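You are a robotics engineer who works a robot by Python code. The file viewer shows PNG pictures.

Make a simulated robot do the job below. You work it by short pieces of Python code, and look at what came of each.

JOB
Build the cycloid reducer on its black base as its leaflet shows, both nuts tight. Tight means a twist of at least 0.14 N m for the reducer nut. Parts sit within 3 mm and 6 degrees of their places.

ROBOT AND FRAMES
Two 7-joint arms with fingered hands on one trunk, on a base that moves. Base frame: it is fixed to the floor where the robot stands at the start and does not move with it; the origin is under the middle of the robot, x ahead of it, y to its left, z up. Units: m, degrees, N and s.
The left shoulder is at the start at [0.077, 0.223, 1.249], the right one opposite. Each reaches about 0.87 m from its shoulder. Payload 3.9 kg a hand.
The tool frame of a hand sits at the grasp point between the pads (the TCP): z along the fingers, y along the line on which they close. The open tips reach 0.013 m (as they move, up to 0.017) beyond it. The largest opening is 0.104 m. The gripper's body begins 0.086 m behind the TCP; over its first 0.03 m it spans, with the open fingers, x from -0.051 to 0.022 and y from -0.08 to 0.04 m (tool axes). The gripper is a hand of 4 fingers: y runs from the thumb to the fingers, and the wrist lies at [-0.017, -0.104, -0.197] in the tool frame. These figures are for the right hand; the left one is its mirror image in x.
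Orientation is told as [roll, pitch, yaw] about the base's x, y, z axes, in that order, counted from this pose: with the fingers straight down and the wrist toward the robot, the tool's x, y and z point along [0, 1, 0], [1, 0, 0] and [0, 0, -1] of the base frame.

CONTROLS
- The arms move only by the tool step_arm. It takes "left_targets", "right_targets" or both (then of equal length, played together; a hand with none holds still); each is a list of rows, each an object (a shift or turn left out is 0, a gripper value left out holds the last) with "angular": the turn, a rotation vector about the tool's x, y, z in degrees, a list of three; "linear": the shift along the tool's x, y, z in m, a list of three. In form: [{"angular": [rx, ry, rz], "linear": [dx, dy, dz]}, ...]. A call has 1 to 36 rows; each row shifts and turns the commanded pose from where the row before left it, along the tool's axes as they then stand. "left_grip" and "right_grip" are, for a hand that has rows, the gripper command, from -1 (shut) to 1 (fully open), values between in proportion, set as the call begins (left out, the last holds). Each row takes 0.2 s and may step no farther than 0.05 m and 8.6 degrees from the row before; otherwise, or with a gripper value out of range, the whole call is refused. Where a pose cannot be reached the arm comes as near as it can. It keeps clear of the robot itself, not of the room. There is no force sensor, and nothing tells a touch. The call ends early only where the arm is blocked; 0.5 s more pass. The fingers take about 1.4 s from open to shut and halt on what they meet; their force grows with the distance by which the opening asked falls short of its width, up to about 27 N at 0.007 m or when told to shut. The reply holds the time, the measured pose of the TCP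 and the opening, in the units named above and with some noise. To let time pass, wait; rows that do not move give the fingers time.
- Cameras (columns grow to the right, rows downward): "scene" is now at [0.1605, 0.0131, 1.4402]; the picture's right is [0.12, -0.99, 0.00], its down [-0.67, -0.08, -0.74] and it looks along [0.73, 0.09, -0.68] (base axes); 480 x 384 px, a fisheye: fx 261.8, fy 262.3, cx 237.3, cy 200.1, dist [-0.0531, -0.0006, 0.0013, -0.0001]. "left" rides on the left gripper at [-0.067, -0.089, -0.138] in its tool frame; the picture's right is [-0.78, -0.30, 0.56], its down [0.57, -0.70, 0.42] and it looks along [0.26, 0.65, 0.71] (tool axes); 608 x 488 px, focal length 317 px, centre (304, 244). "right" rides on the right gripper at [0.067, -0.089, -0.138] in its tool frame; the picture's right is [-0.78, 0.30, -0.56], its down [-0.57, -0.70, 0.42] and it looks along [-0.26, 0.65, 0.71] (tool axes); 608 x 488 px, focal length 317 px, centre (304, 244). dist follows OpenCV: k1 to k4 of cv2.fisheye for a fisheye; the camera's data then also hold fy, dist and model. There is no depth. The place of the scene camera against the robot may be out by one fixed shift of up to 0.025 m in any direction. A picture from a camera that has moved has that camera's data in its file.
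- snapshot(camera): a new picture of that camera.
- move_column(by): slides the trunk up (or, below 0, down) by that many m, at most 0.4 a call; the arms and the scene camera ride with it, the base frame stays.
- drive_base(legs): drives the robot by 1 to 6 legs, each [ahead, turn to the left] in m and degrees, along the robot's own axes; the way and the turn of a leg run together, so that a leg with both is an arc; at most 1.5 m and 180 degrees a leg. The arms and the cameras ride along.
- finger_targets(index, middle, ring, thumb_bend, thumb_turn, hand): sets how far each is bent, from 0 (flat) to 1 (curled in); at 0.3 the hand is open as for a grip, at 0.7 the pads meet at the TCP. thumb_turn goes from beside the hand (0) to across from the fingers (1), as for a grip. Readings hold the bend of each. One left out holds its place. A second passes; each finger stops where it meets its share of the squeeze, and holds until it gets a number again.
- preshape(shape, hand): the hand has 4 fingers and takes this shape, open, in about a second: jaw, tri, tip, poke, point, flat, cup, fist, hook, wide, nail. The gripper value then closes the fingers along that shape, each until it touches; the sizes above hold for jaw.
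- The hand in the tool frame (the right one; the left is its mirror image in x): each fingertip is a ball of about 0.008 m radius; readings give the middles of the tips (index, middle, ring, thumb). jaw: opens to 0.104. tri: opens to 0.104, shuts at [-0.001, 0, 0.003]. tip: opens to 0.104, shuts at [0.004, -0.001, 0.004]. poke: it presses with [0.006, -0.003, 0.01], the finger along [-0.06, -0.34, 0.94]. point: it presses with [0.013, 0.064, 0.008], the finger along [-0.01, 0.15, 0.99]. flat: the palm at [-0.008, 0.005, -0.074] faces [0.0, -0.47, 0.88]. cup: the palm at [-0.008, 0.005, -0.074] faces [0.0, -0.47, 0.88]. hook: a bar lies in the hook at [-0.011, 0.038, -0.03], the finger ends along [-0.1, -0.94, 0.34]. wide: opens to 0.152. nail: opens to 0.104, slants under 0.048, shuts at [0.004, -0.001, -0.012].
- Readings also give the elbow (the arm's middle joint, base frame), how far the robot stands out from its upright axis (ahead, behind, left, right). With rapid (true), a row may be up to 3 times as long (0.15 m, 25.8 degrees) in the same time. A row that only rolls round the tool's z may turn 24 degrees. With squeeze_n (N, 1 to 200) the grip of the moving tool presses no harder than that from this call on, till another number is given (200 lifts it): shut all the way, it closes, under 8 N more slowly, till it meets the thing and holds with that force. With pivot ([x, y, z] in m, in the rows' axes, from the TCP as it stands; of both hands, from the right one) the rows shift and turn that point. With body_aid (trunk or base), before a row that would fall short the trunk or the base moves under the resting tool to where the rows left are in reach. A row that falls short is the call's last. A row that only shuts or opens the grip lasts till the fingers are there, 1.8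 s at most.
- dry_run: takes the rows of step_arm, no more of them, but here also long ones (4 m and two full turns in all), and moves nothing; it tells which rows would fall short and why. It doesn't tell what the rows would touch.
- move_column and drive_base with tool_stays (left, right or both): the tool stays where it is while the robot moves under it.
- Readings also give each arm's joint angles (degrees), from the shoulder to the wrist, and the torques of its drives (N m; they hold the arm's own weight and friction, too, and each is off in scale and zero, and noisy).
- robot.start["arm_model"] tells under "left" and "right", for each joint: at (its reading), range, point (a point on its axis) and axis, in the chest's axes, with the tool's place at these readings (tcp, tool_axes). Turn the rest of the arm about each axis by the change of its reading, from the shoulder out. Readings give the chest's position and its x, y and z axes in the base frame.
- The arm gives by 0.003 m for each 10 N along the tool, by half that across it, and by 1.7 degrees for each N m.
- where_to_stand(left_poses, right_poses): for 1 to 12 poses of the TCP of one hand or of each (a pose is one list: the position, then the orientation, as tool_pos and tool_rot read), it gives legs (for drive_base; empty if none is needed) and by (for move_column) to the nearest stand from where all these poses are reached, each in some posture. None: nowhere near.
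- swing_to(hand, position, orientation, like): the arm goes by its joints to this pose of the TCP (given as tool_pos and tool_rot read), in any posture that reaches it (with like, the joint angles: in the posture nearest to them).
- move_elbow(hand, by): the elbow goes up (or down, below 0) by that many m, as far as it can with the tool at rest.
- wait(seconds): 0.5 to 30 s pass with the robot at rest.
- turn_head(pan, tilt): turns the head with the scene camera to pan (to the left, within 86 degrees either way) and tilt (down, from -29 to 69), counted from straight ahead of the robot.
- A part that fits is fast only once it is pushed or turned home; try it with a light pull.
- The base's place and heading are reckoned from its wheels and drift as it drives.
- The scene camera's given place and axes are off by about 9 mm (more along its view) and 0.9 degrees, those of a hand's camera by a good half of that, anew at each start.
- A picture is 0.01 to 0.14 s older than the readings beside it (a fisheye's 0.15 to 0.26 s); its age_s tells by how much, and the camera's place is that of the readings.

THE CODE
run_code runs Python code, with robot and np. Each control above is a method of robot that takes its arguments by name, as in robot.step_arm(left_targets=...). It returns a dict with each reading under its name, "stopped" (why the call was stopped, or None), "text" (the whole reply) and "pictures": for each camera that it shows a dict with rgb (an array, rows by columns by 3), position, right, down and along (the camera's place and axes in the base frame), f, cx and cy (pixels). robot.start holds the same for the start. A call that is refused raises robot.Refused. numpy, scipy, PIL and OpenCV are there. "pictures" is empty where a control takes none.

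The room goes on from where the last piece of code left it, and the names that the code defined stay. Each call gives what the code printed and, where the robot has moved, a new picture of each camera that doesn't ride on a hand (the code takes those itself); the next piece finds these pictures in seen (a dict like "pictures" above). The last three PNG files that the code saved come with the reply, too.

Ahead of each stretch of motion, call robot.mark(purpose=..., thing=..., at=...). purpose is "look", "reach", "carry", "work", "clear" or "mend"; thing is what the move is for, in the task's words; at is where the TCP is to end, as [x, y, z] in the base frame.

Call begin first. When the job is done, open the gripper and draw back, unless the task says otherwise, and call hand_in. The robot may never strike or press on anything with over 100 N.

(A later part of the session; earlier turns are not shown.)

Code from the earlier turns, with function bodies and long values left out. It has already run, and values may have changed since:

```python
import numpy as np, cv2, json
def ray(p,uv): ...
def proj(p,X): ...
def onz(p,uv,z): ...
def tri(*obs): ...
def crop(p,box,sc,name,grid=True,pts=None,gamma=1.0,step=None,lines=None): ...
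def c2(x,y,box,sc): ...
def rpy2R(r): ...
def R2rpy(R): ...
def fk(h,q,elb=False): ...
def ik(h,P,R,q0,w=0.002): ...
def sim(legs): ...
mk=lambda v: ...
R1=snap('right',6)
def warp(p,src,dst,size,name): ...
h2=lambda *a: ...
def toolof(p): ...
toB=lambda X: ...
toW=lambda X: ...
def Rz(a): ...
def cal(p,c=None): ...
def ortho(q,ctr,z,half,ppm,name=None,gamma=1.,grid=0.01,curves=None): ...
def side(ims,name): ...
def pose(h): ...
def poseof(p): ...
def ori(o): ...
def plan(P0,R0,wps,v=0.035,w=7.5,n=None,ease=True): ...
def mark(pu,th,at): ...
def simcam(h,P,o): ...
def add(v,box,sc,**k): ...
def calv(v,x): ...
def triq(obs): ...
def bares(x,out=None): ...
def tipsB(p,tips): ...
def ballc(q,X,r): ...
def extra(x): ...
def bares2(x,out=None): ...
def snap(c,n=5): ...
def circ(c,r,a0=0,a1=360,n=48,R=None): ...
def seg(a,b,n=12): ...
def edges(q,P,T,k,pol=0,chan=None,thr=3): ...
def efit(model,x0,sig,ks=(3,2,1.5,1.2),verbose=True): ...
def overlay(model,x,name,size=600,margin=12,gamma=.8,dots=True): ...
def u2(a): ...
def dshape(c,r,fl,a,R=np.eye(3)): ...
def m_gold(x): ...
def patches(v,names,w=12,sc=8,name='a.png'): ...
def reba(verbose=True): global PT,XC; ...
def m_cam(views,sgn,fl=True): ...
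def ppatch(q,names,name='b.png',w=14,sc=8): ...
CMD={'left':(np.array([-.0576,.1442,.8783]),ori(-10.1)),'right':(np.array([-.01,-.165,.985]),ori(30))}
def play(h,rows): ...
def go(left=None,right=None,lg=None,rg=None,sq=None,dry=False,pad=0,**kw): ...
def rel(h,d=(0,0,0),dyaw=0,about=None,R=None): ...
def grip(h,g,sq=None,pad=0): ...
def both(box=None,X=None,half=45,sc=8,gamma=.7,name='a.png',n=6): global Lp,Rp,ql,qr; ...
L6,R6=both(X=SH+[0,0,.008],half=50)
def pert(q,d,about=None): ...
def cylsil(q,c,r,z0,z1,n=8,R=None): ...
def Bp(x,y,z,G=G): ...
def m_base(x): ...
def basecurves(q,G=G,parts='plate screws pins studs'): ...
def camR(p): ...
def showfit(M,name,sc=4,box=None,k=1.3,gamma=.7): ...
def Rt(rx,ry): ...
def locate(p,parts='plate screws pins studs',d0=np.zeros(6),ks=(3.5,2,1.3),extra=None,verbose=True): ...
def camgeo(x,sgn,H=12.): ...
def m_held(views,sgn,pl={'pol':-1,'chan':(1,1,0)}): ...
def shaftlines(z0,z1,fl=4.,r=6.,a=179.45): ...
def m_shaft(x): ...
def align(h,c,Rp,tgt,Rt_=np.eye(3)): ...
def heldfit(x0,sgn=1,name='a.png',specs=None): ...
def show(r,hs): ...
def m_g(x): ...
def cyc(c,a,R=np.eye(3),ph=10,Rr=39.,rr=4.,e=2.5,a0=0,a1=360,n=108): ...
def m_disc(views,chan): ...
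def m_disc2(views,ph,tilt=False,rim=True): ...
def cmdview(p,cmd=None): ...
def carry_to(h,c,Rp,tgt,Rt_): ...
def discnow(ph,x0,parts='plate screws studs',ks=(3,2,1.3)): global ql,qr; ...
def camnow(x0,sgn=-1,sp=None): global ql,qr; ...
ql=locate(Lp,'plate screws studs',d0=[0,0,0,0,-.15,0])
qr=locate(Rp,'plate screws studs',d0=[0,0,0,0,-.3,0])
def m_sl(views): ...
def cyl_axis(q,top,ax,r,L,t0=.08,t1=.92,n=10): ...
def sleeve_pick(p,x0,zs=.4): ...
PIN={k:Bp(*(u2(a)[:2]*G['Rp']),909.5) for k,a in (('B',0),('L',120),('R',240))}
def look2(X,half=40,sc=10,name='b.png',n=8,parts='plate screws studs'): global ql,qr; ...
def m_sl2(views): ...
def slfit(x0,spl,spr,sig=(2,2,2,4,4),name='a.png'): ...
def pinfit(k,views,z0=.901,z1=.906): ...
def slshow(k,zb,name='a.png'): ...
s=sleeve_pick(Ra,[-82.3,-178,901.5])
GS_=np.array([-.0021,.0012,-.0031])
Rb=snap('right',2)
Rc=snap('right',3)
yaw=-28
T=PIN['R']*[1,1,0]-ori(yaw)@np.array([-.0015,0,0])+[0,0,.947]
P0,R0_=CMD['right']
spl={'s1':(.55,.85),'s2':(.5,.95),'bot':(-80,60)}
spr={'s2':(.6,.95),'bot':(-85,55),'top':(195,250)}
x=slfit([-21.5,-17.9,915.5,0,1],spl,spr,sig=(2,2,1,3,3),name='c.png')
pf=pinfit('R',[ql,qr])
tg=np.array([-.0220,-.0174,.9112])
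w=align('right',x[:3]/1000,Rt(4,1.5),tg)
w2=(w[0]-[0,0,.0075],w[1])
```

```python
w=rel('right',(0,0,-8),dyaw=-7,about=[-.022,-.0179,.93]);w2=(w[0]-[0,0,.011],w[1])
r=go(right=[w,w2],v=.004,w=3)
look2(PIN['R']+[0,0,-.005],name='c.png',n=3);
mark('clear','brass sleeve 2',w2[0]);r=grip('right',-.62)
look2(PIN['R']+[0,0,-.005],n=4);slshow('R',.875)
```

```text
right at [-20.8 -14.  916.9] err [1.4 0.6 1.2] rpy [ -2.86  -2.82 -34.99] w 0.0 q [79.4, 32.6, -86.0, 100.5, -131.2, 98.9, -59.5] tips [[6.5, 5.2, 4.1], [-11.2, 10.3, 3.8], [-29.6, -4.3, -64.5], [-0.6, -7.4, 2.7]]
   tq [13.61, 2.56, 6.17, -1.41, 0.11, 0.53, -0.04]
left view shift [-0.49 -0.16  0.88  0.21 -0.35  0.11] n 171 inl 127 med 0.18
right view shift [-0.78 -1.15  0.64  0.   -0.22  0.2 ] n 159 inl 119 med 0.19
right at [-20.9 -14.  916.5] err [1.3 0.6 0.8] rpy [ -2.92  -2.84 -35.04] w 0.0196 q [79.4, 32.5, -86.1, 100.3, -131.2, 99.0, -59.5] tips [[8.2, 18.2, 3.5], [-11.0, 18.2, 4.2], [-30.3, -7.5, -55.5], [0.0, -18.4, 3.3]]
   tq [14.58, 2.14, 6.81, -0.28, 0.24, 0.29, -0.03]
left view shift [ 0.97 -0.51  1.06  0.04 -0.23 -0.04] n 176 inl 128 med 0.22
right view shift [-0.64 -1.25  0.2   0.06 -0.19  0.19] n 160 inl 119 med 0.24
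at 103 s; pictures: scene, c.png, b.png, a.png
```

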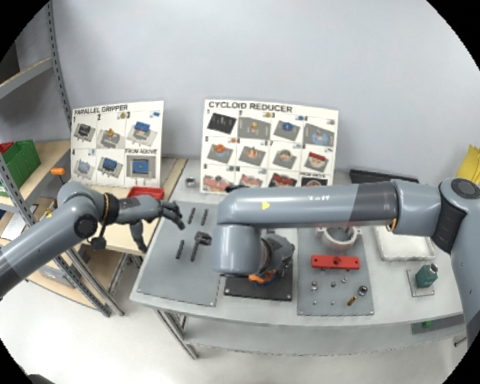

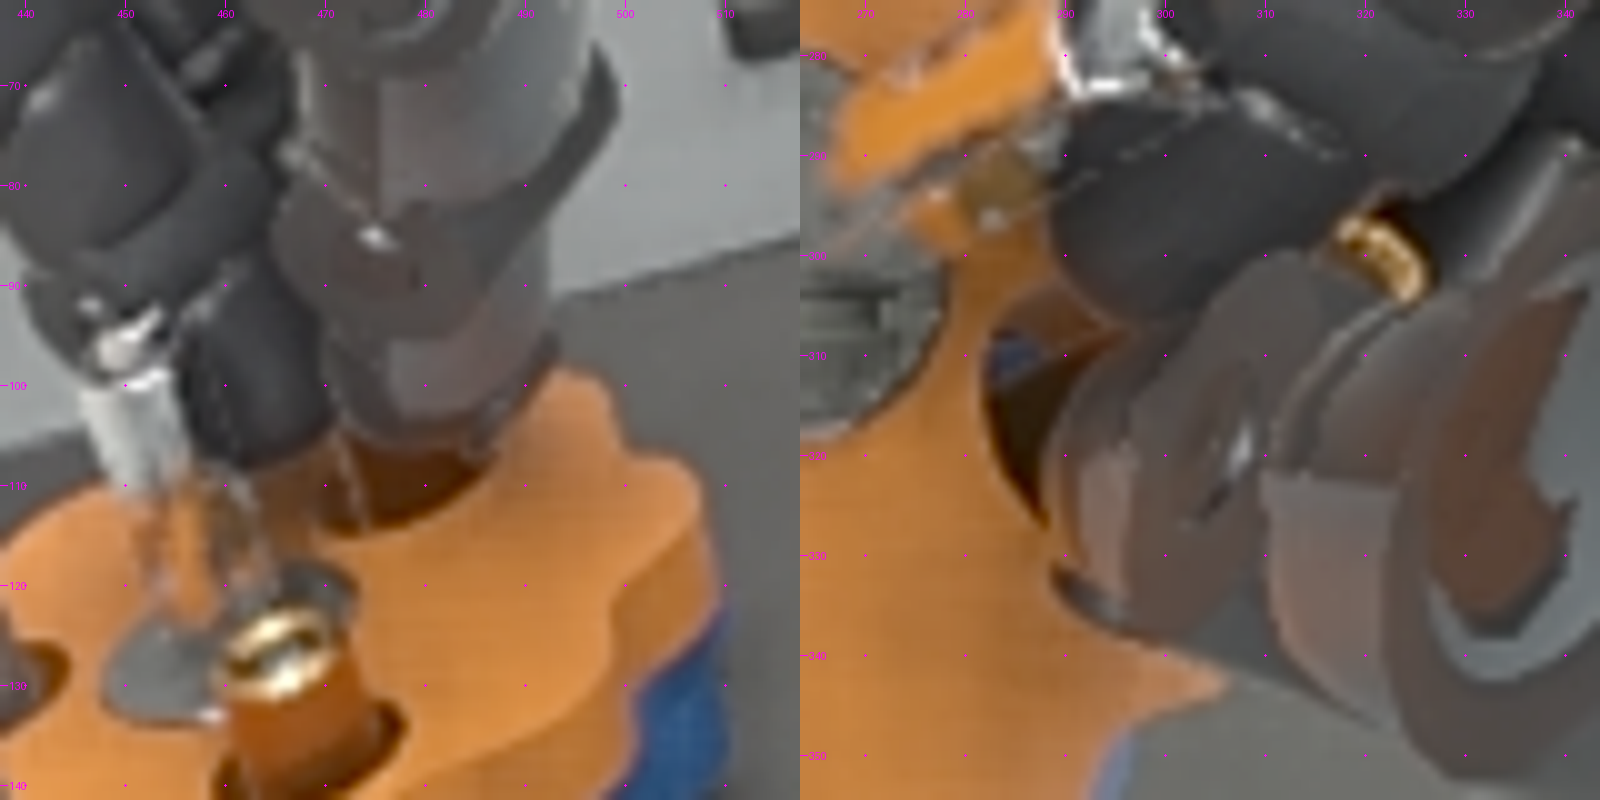

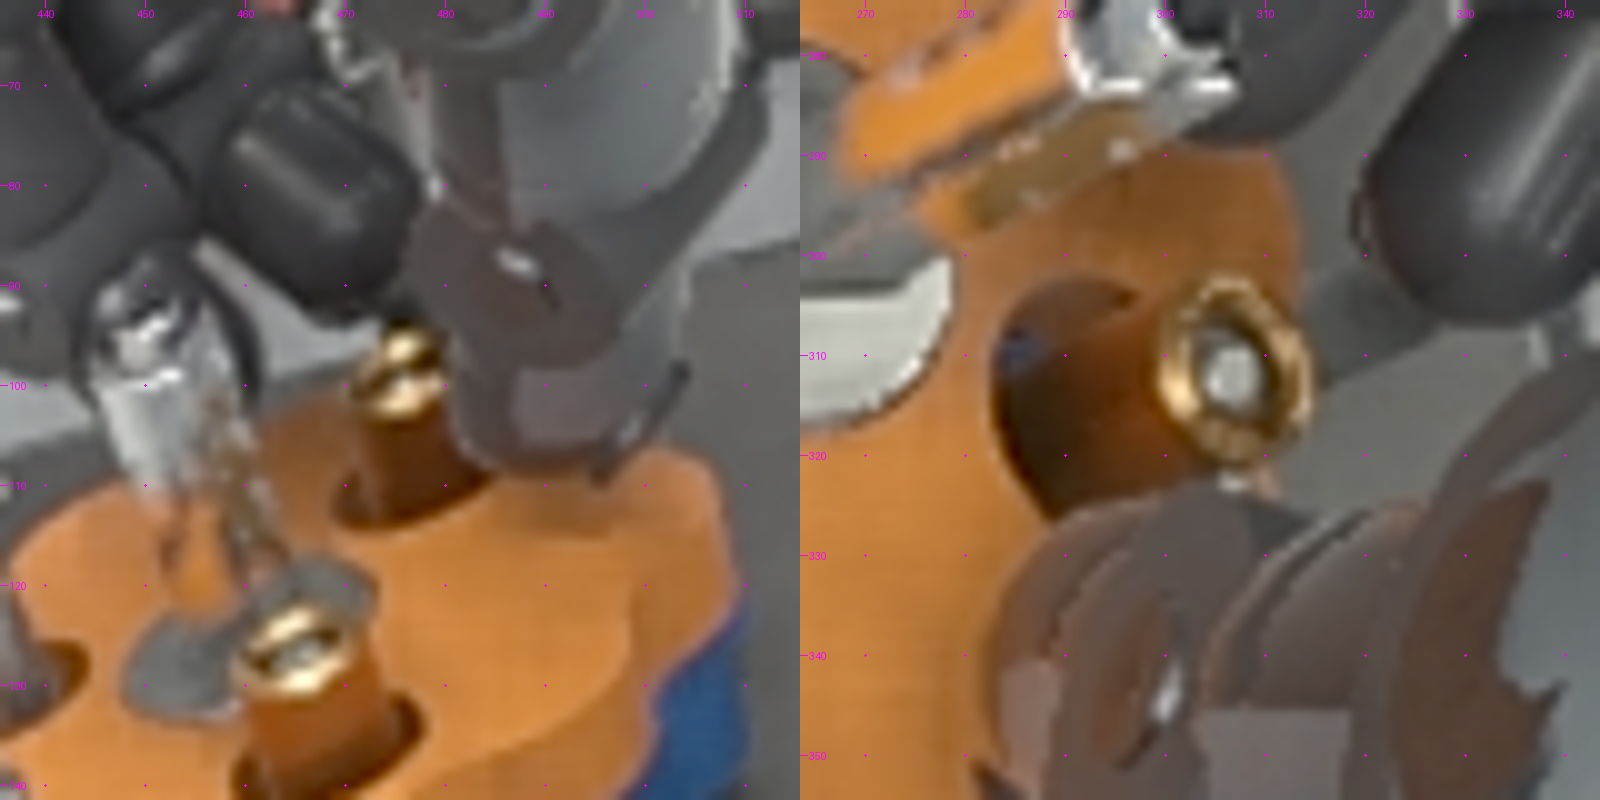

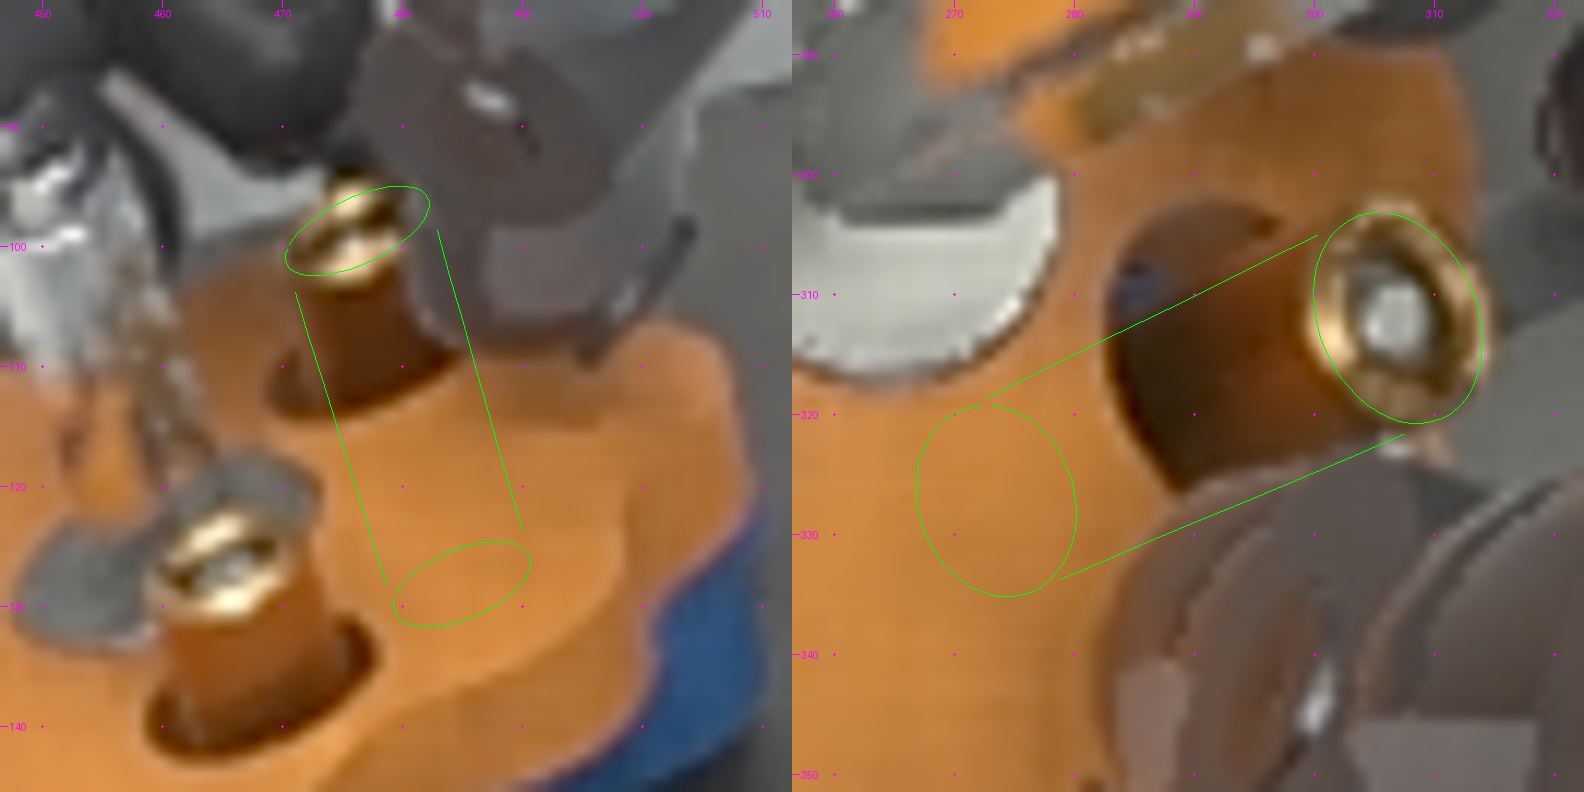

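```python
slC=np.array([-.0829,-.2228,.902]);yaw=-22
P0=CMD['right'][0]
path=[(P0+[0,0,.02],[-2,-2,-35]),(P0+[-.004,-.008,.036],-34),(np.array([-.055,-.12,.956]),-28),(slC+[.002,.008,.035],-23),(slC+[0,0,.022],yaw)]
go(right=path+[(slC,yaw),(slC+[0,0,.06],yaw),(PIN['B']+[-.02,-.06,.055],-50),(PIN['B']+[0,0,.04],-62),(PIN['B']+[0,0,.005],-62)],dry=True)
mark('reach','brass sleeve 3',slC)
r=go(right=path,rg=-.52,v=.03)
Ra=snap('right');s=sleeve_pick(Ra,[-82.3,-222.8,901.2])
```

```text
19 every row is in reach
right fingertips at the last pose, as now bent (base frame): [[0.848, 0.077, 0.913], [0.838, 0.061, 0.913], [0.807, 0.057, 0.972], [0.812, 0.089, 0.914]]
right at [ -82.3 -220.6  924.2] err [0.6 2.2 0.2] rpy [  0.1   -0.1  -22.13] w 0.0228 q [72.7, 86.3, -91.8, 136.4, -140.3, 70.9, -75.5] tips [[9.9, 19.8, 3.6], [-11.4, 19.5, 3.6], [-30.2, -7.2, -54.0], [-0.4, -20.7, 3.0]]
   tq [9.13, 4.39, 4.76, -0.16, 0.07, 0.0, -0.05]
fit [ -83.47 -222.71  900.42   -0.     -0.      5.04   34.1     3.07] sd [0.11 0.2  0.32 0.01 0.01 0.01 0.01 0.06] n 64 med 0.19
at 106 s; pictures: scene, c.png
```

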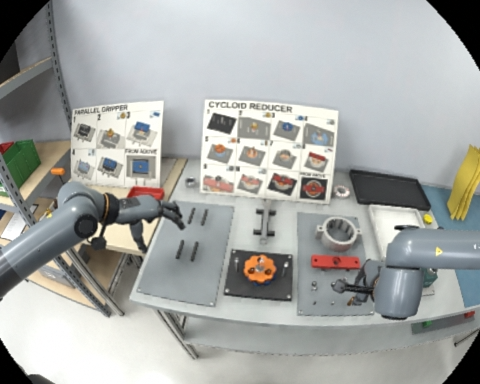

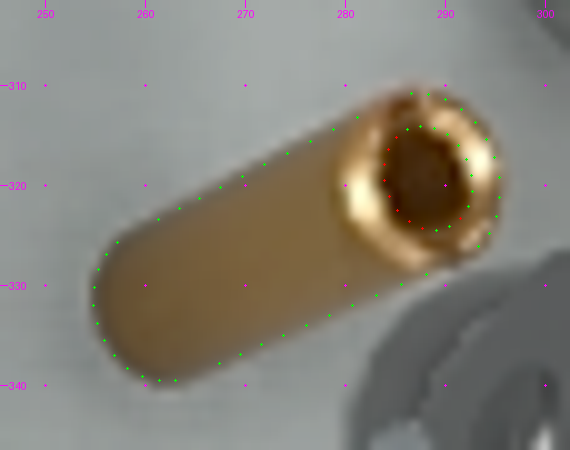

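```python
GS_=np.array([-.0012,.0017,-.0028])
T=s-ori(yaw)@GS_
r=go(right=[(T,yaw)],v=.012)
Rb=snap('right',2)
r=grip('right',-1,sq=8)
Rc=snap('right',3)
side([crop(p,(255,260,355,360),8,None,gamma=.7) for p in(Rb,Rc)],'c.png')
yaw=-62
T=PIN['B']*[1,1,0]-ori(yaw)@np.array([-.002,.001,0])+[0,-.0007,.947]
P0,R0_=CMD['right'];mark('carry','brass sleeve 3',T)
r=go(right=[(P0+[0,0,.02],R0_),(P0+[.003,.008,.054],-25),(np.array([-.02,-.12,.975]),-44),(T+[.004,-.04,.025],-57),(T+[0,-.004,.008],yaw),(T,yaw)],v=.028)
look2(PIN['B']+[0,0,.015]);slshow('B',.916)
```

```text
right at [ -84.  -219.3  899.1] err [0.6 1.6 1.5] rpy [  0.06  -0.11 -22.11] w 0.0228 q [69.7, 83.0, -93.0, 134.5, -144.7, 70.9, -72.8] tips [[9.9, 19.8, 3.6], [-11.4, 19.5, 3.6], [-30.2, -7.2, -54.0], [-0.4, -20.7, 3.0]]
   tq [9.26, 3.52, 5.15, -0.52, 0.05, 0.09, 0.03]
right at [ -83.8 -219.4  899.3] err [0.8 1.6 1.7] rpy [  0.09  -0.16 -22.11] w 0.0025 q [69.7, 83.0, -93.0, 134.5, -144.7, 70.9, -72.8] tips [[8.4, 9.8, 4.5], [-11.3, 8.9, 3.2], [-30.8, -6.3, -55.9], [-0.2, -8.1, 3.5]]
   tq [9.15, 3.89, 5.31, -0.13, 0.09, 0.12, -0.02]
right at [ 13.8   3.3 948. ] err [0.5 0.8 1. ] rpy [  0.15  -0.21 -61.95] w 0.0022 q [86.3, 25.3, -86.7, 81.8, -114.9, 102.8, -44.0] tips [[7.3, 8.9, 4.1], [-11.3, 8.9, 3.2], [-30.0, -5.4, -63.1], [-0.2, -8.1, 3.5]]
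   tq [15.5, 3.69, 6.96, -0.8, 0.24, 0.25, -0.05]
left view shift [ 0.06 -0.82  0.87  0.18 -0.25  0.07] n 174 inl 131 med 0.24
right view shift [-1.14 -1.44 -0.43  0.12  0.11 -0.14] n 127 inl 94 med 0.15
at 111 s; pictures: scene, c.png, b.png, a.png
```

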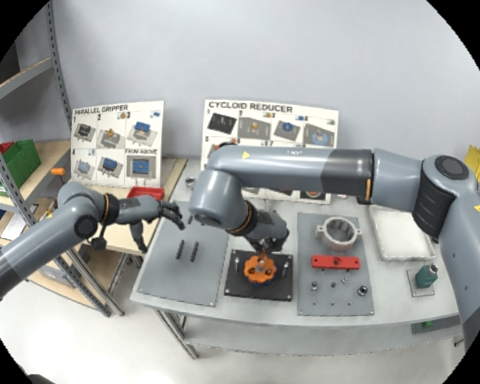

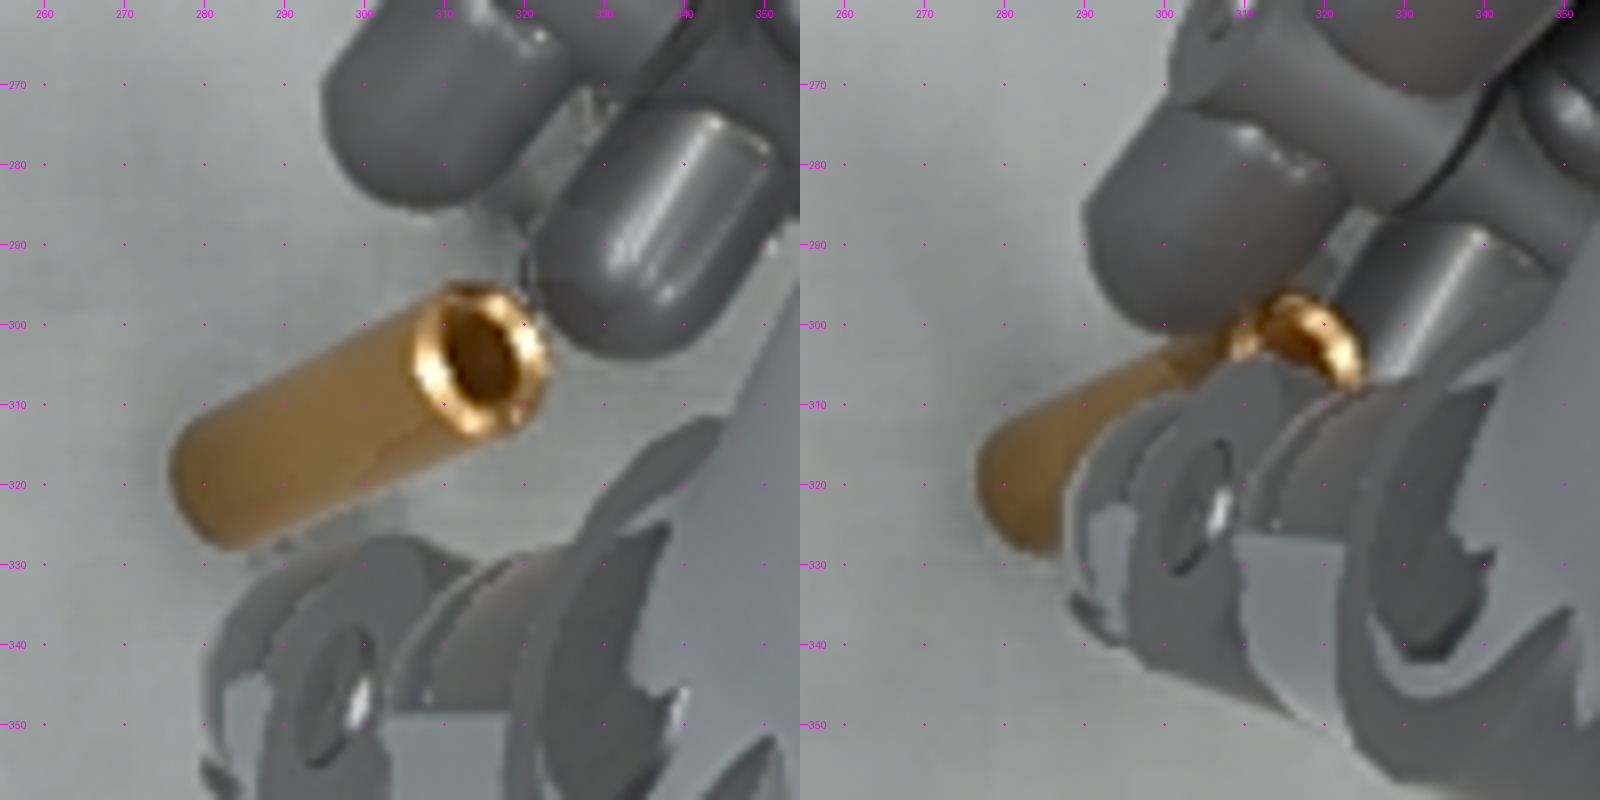

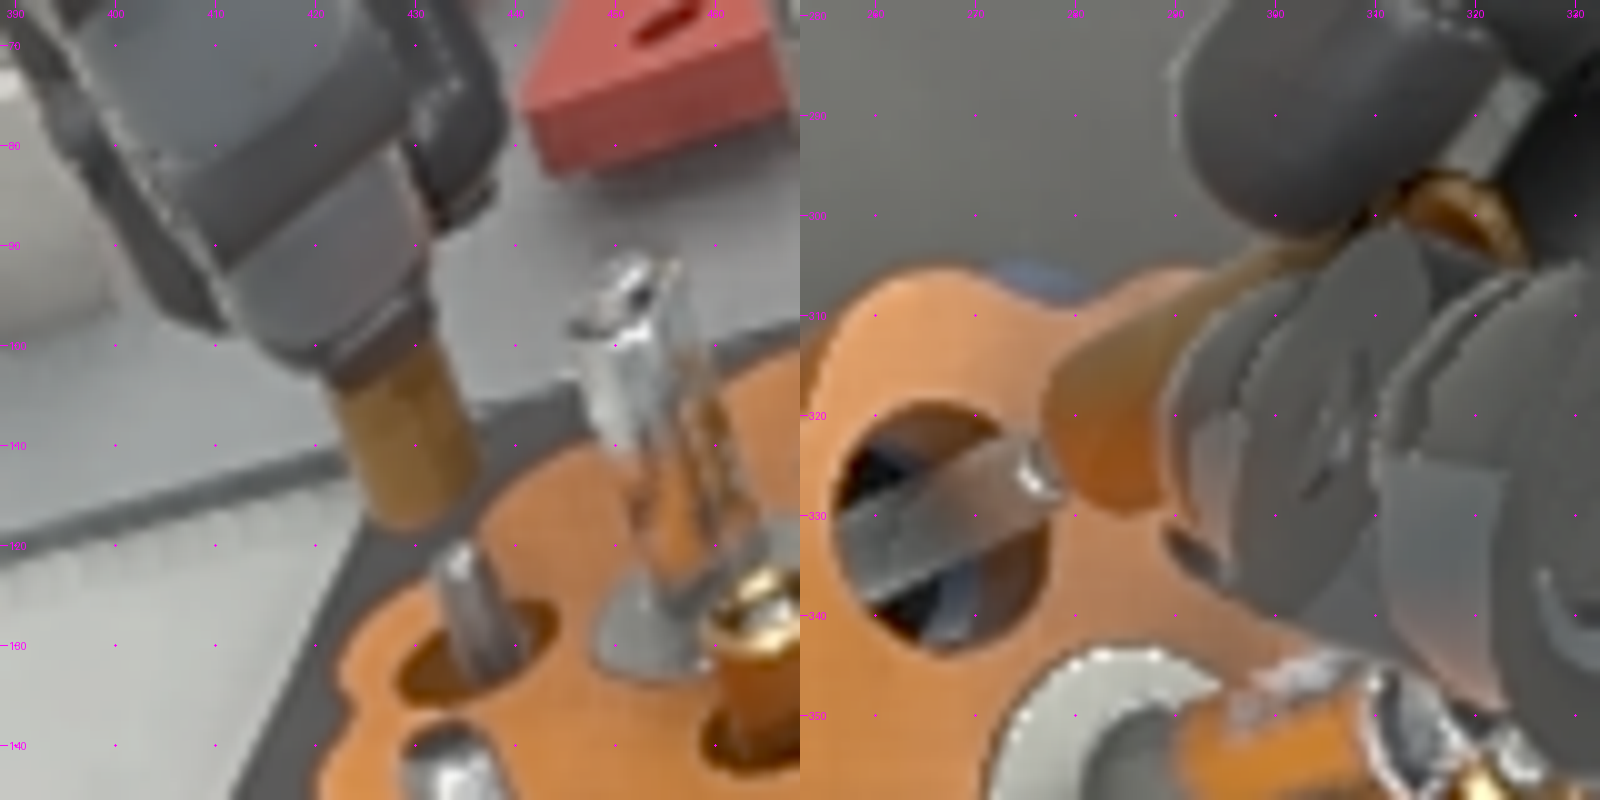

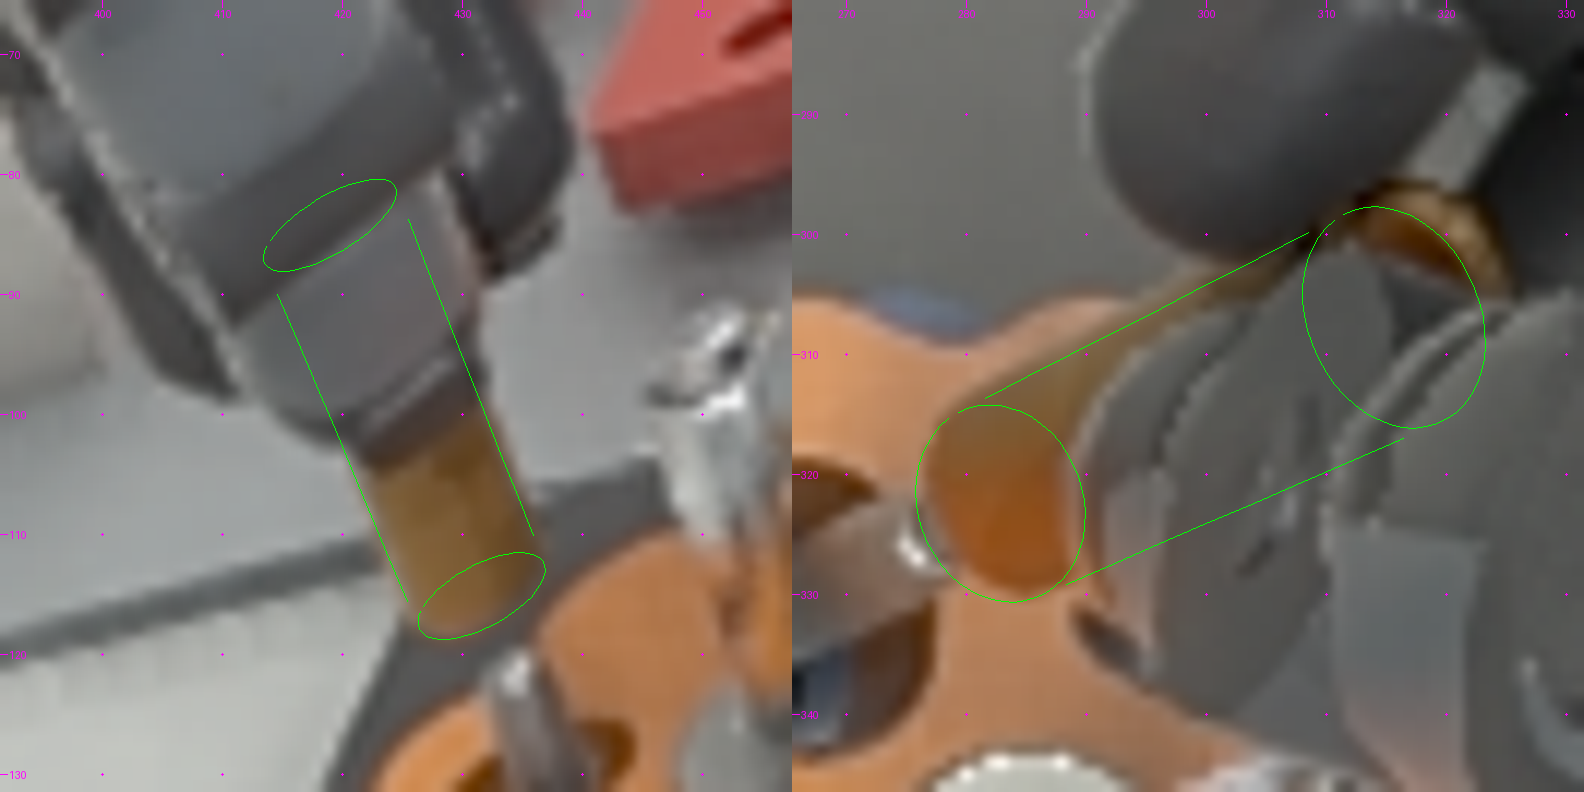

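```python
spl={'s1':(.68,.95),'s2':(.62,.95),'bot':(-80,80)};spr={'s2':(.45,.95),'bot':(-85,60),'top':(180,265)}
x=slfit([12,1.0,916.6,1,1],spl,spr,sig=(2,2,1,3,3),name='c.png')
tg=np.array([.0120,.0013,.9112])
if np.hypot(x[0]-tg[0]*1000,x[1]-tg[1]*1000)<2 and max(abs(x[3:]))<6:
    w=align('right',x[:3]/1000,Rt(x[3]*.7,x[4]*.7),tg);w2=(w[0]-[0,0,.0075],w[1])
    r=go(right=[w,w2],v=.002,w=1.5)
    look2(PIN['B']+[0,0,.008]);slshow('B',.904)
```

```text
fit [ 12.49   0.46 915.69   3.96  -1.65] sd [0.06 0.12 0.15 0.31 0.26] n 61 med 0.23
right at [ 14.5   6.7 935.3] err [1.1 1.9 0.5] rpy [ -2.3   -1.79 -62.02] w 0.0021 q [87.6, 21.7, -90.2, 77.0, -112.8, 102.1, -45.2] tips [[7.3, 8.9, 4.1], [-11.3, 8.9, 3.2], [-29.5, -3.9, -64.2], [-0.6, -8.3, 2.6]]
   tq [15.61, 3.07, 6.48, -2.24, 0.44, 0.31, -0.06]
left view shift [-0.11 -0.93  1.12  0.19 -0.2   0.03] n 181 inl 132 med 0.24
right view shift [-1.33 -2.42  0.43  0.04  0.19  0.  ] n 115 inl 93 med 0.1
at 113 s; pictures: scene, c.png, b.png, a.png
```

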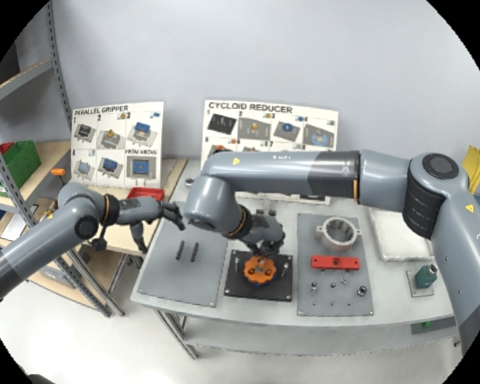

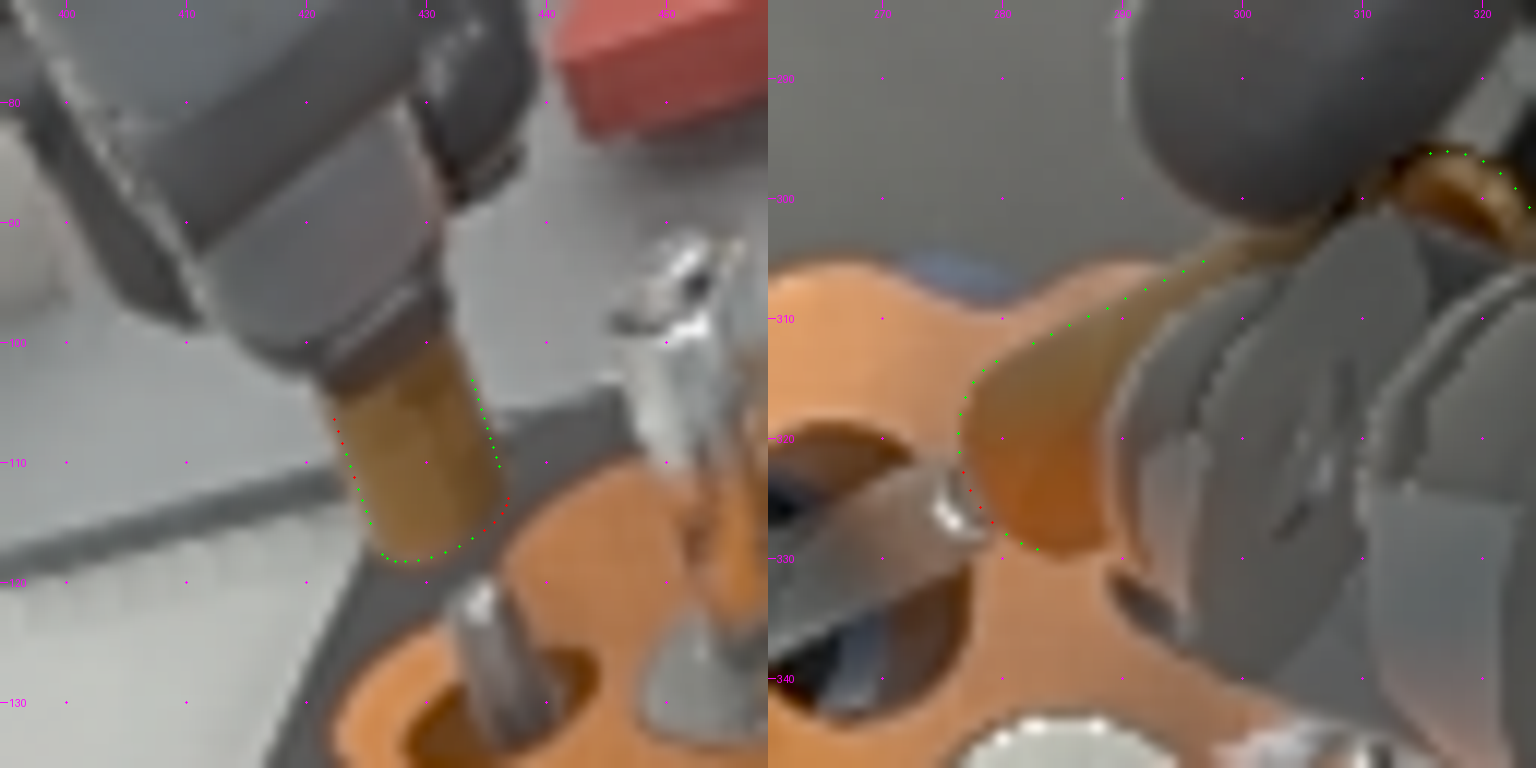

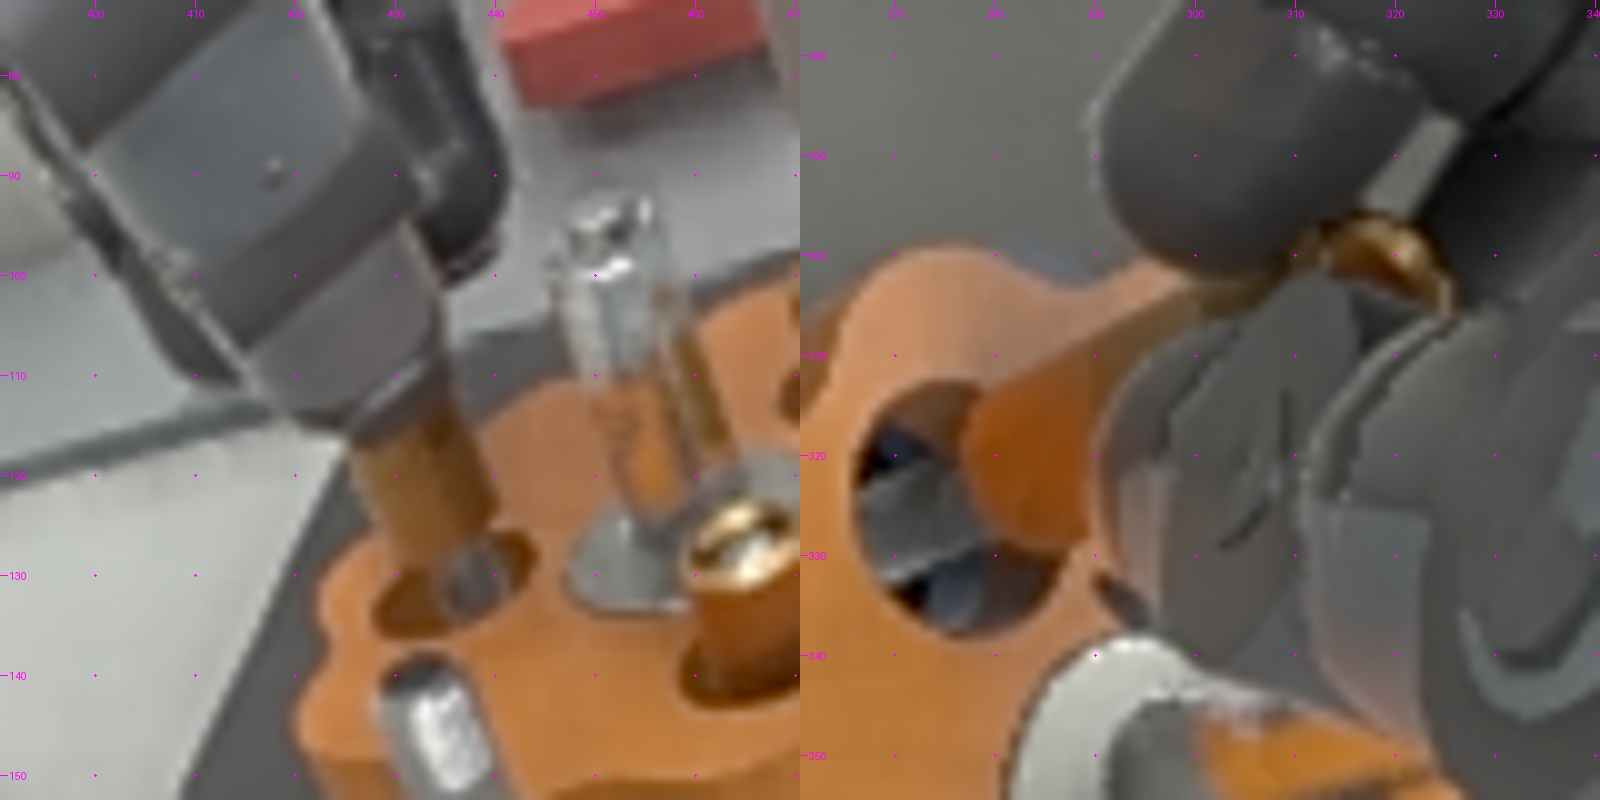

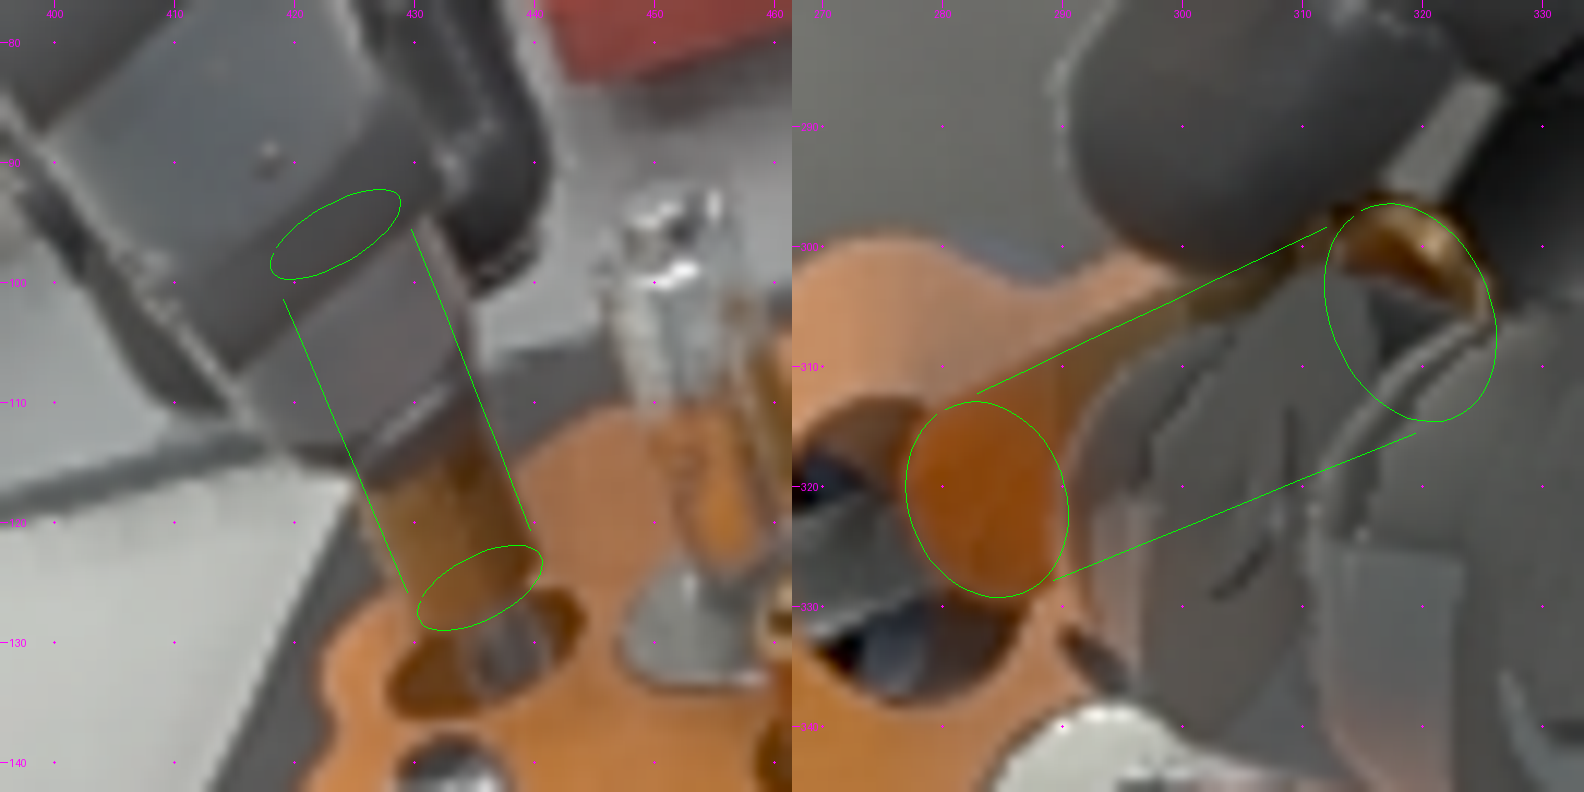

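```python
w=rel('right',(0,0,-19))
r=go(right=[w],v=.004)
mark('clear','brass sleeve 3',w[0]);r=grip('right',-.62)
look2(PIN['B']+[0,0,-.005],n=4);slshow('B',.875)
side([crop(R1,(180,300,320,430),6,None),crop(L6,(260,50,370,185),6,None)],'c.png')
```

```text
right at [ 13.3   5.7 915.2] err [-0.1  0.9 -0.6] rpy [ -2.35  -1.83 -61.96] w 0.0021 q [86.2, 20.4, -91.4, 75.4, -113.8, 100.6, -44.8] tips [[7.3, 8.9, 4.1], [-11.3, 8.9, 3.2], [-29.5, -3.9, -64.2], [-0.6, -8.3, 2.6]]
   tq [15.84, 3.02, 6.69, -1.82, 0.32, 0.16, 0.07]
right at [ 13.5   6.1 915.3] err [ 0.1  1.3 -0.5] rpy [ -2.33  -1.82 -61.93] w 0.0193 q [86.2, 20.3, -91.3, 75.4, -113.8, 100.6, -44.8] tips [[8.3, 17.3, 3.5], [-11.3, 18.1, 3.6], [-30.0, -7.3, -55.1], [0.4, -17.8, 2.9]]
   tq [15.67, 3.77, 6.74, -1.49, 0.33, 0.44, -0.05]
left view shift [-0.11 -0.92  1.06  0.14 -0.22  0.02] n 172 inl 130 med 0.2
right view shift [-0.18 -1.37  1.46  0.09  0.2  -0.08] n 101 inl 82 med 0.11
at 116 s; pictures: scene, b.png, a.png, c.png
```

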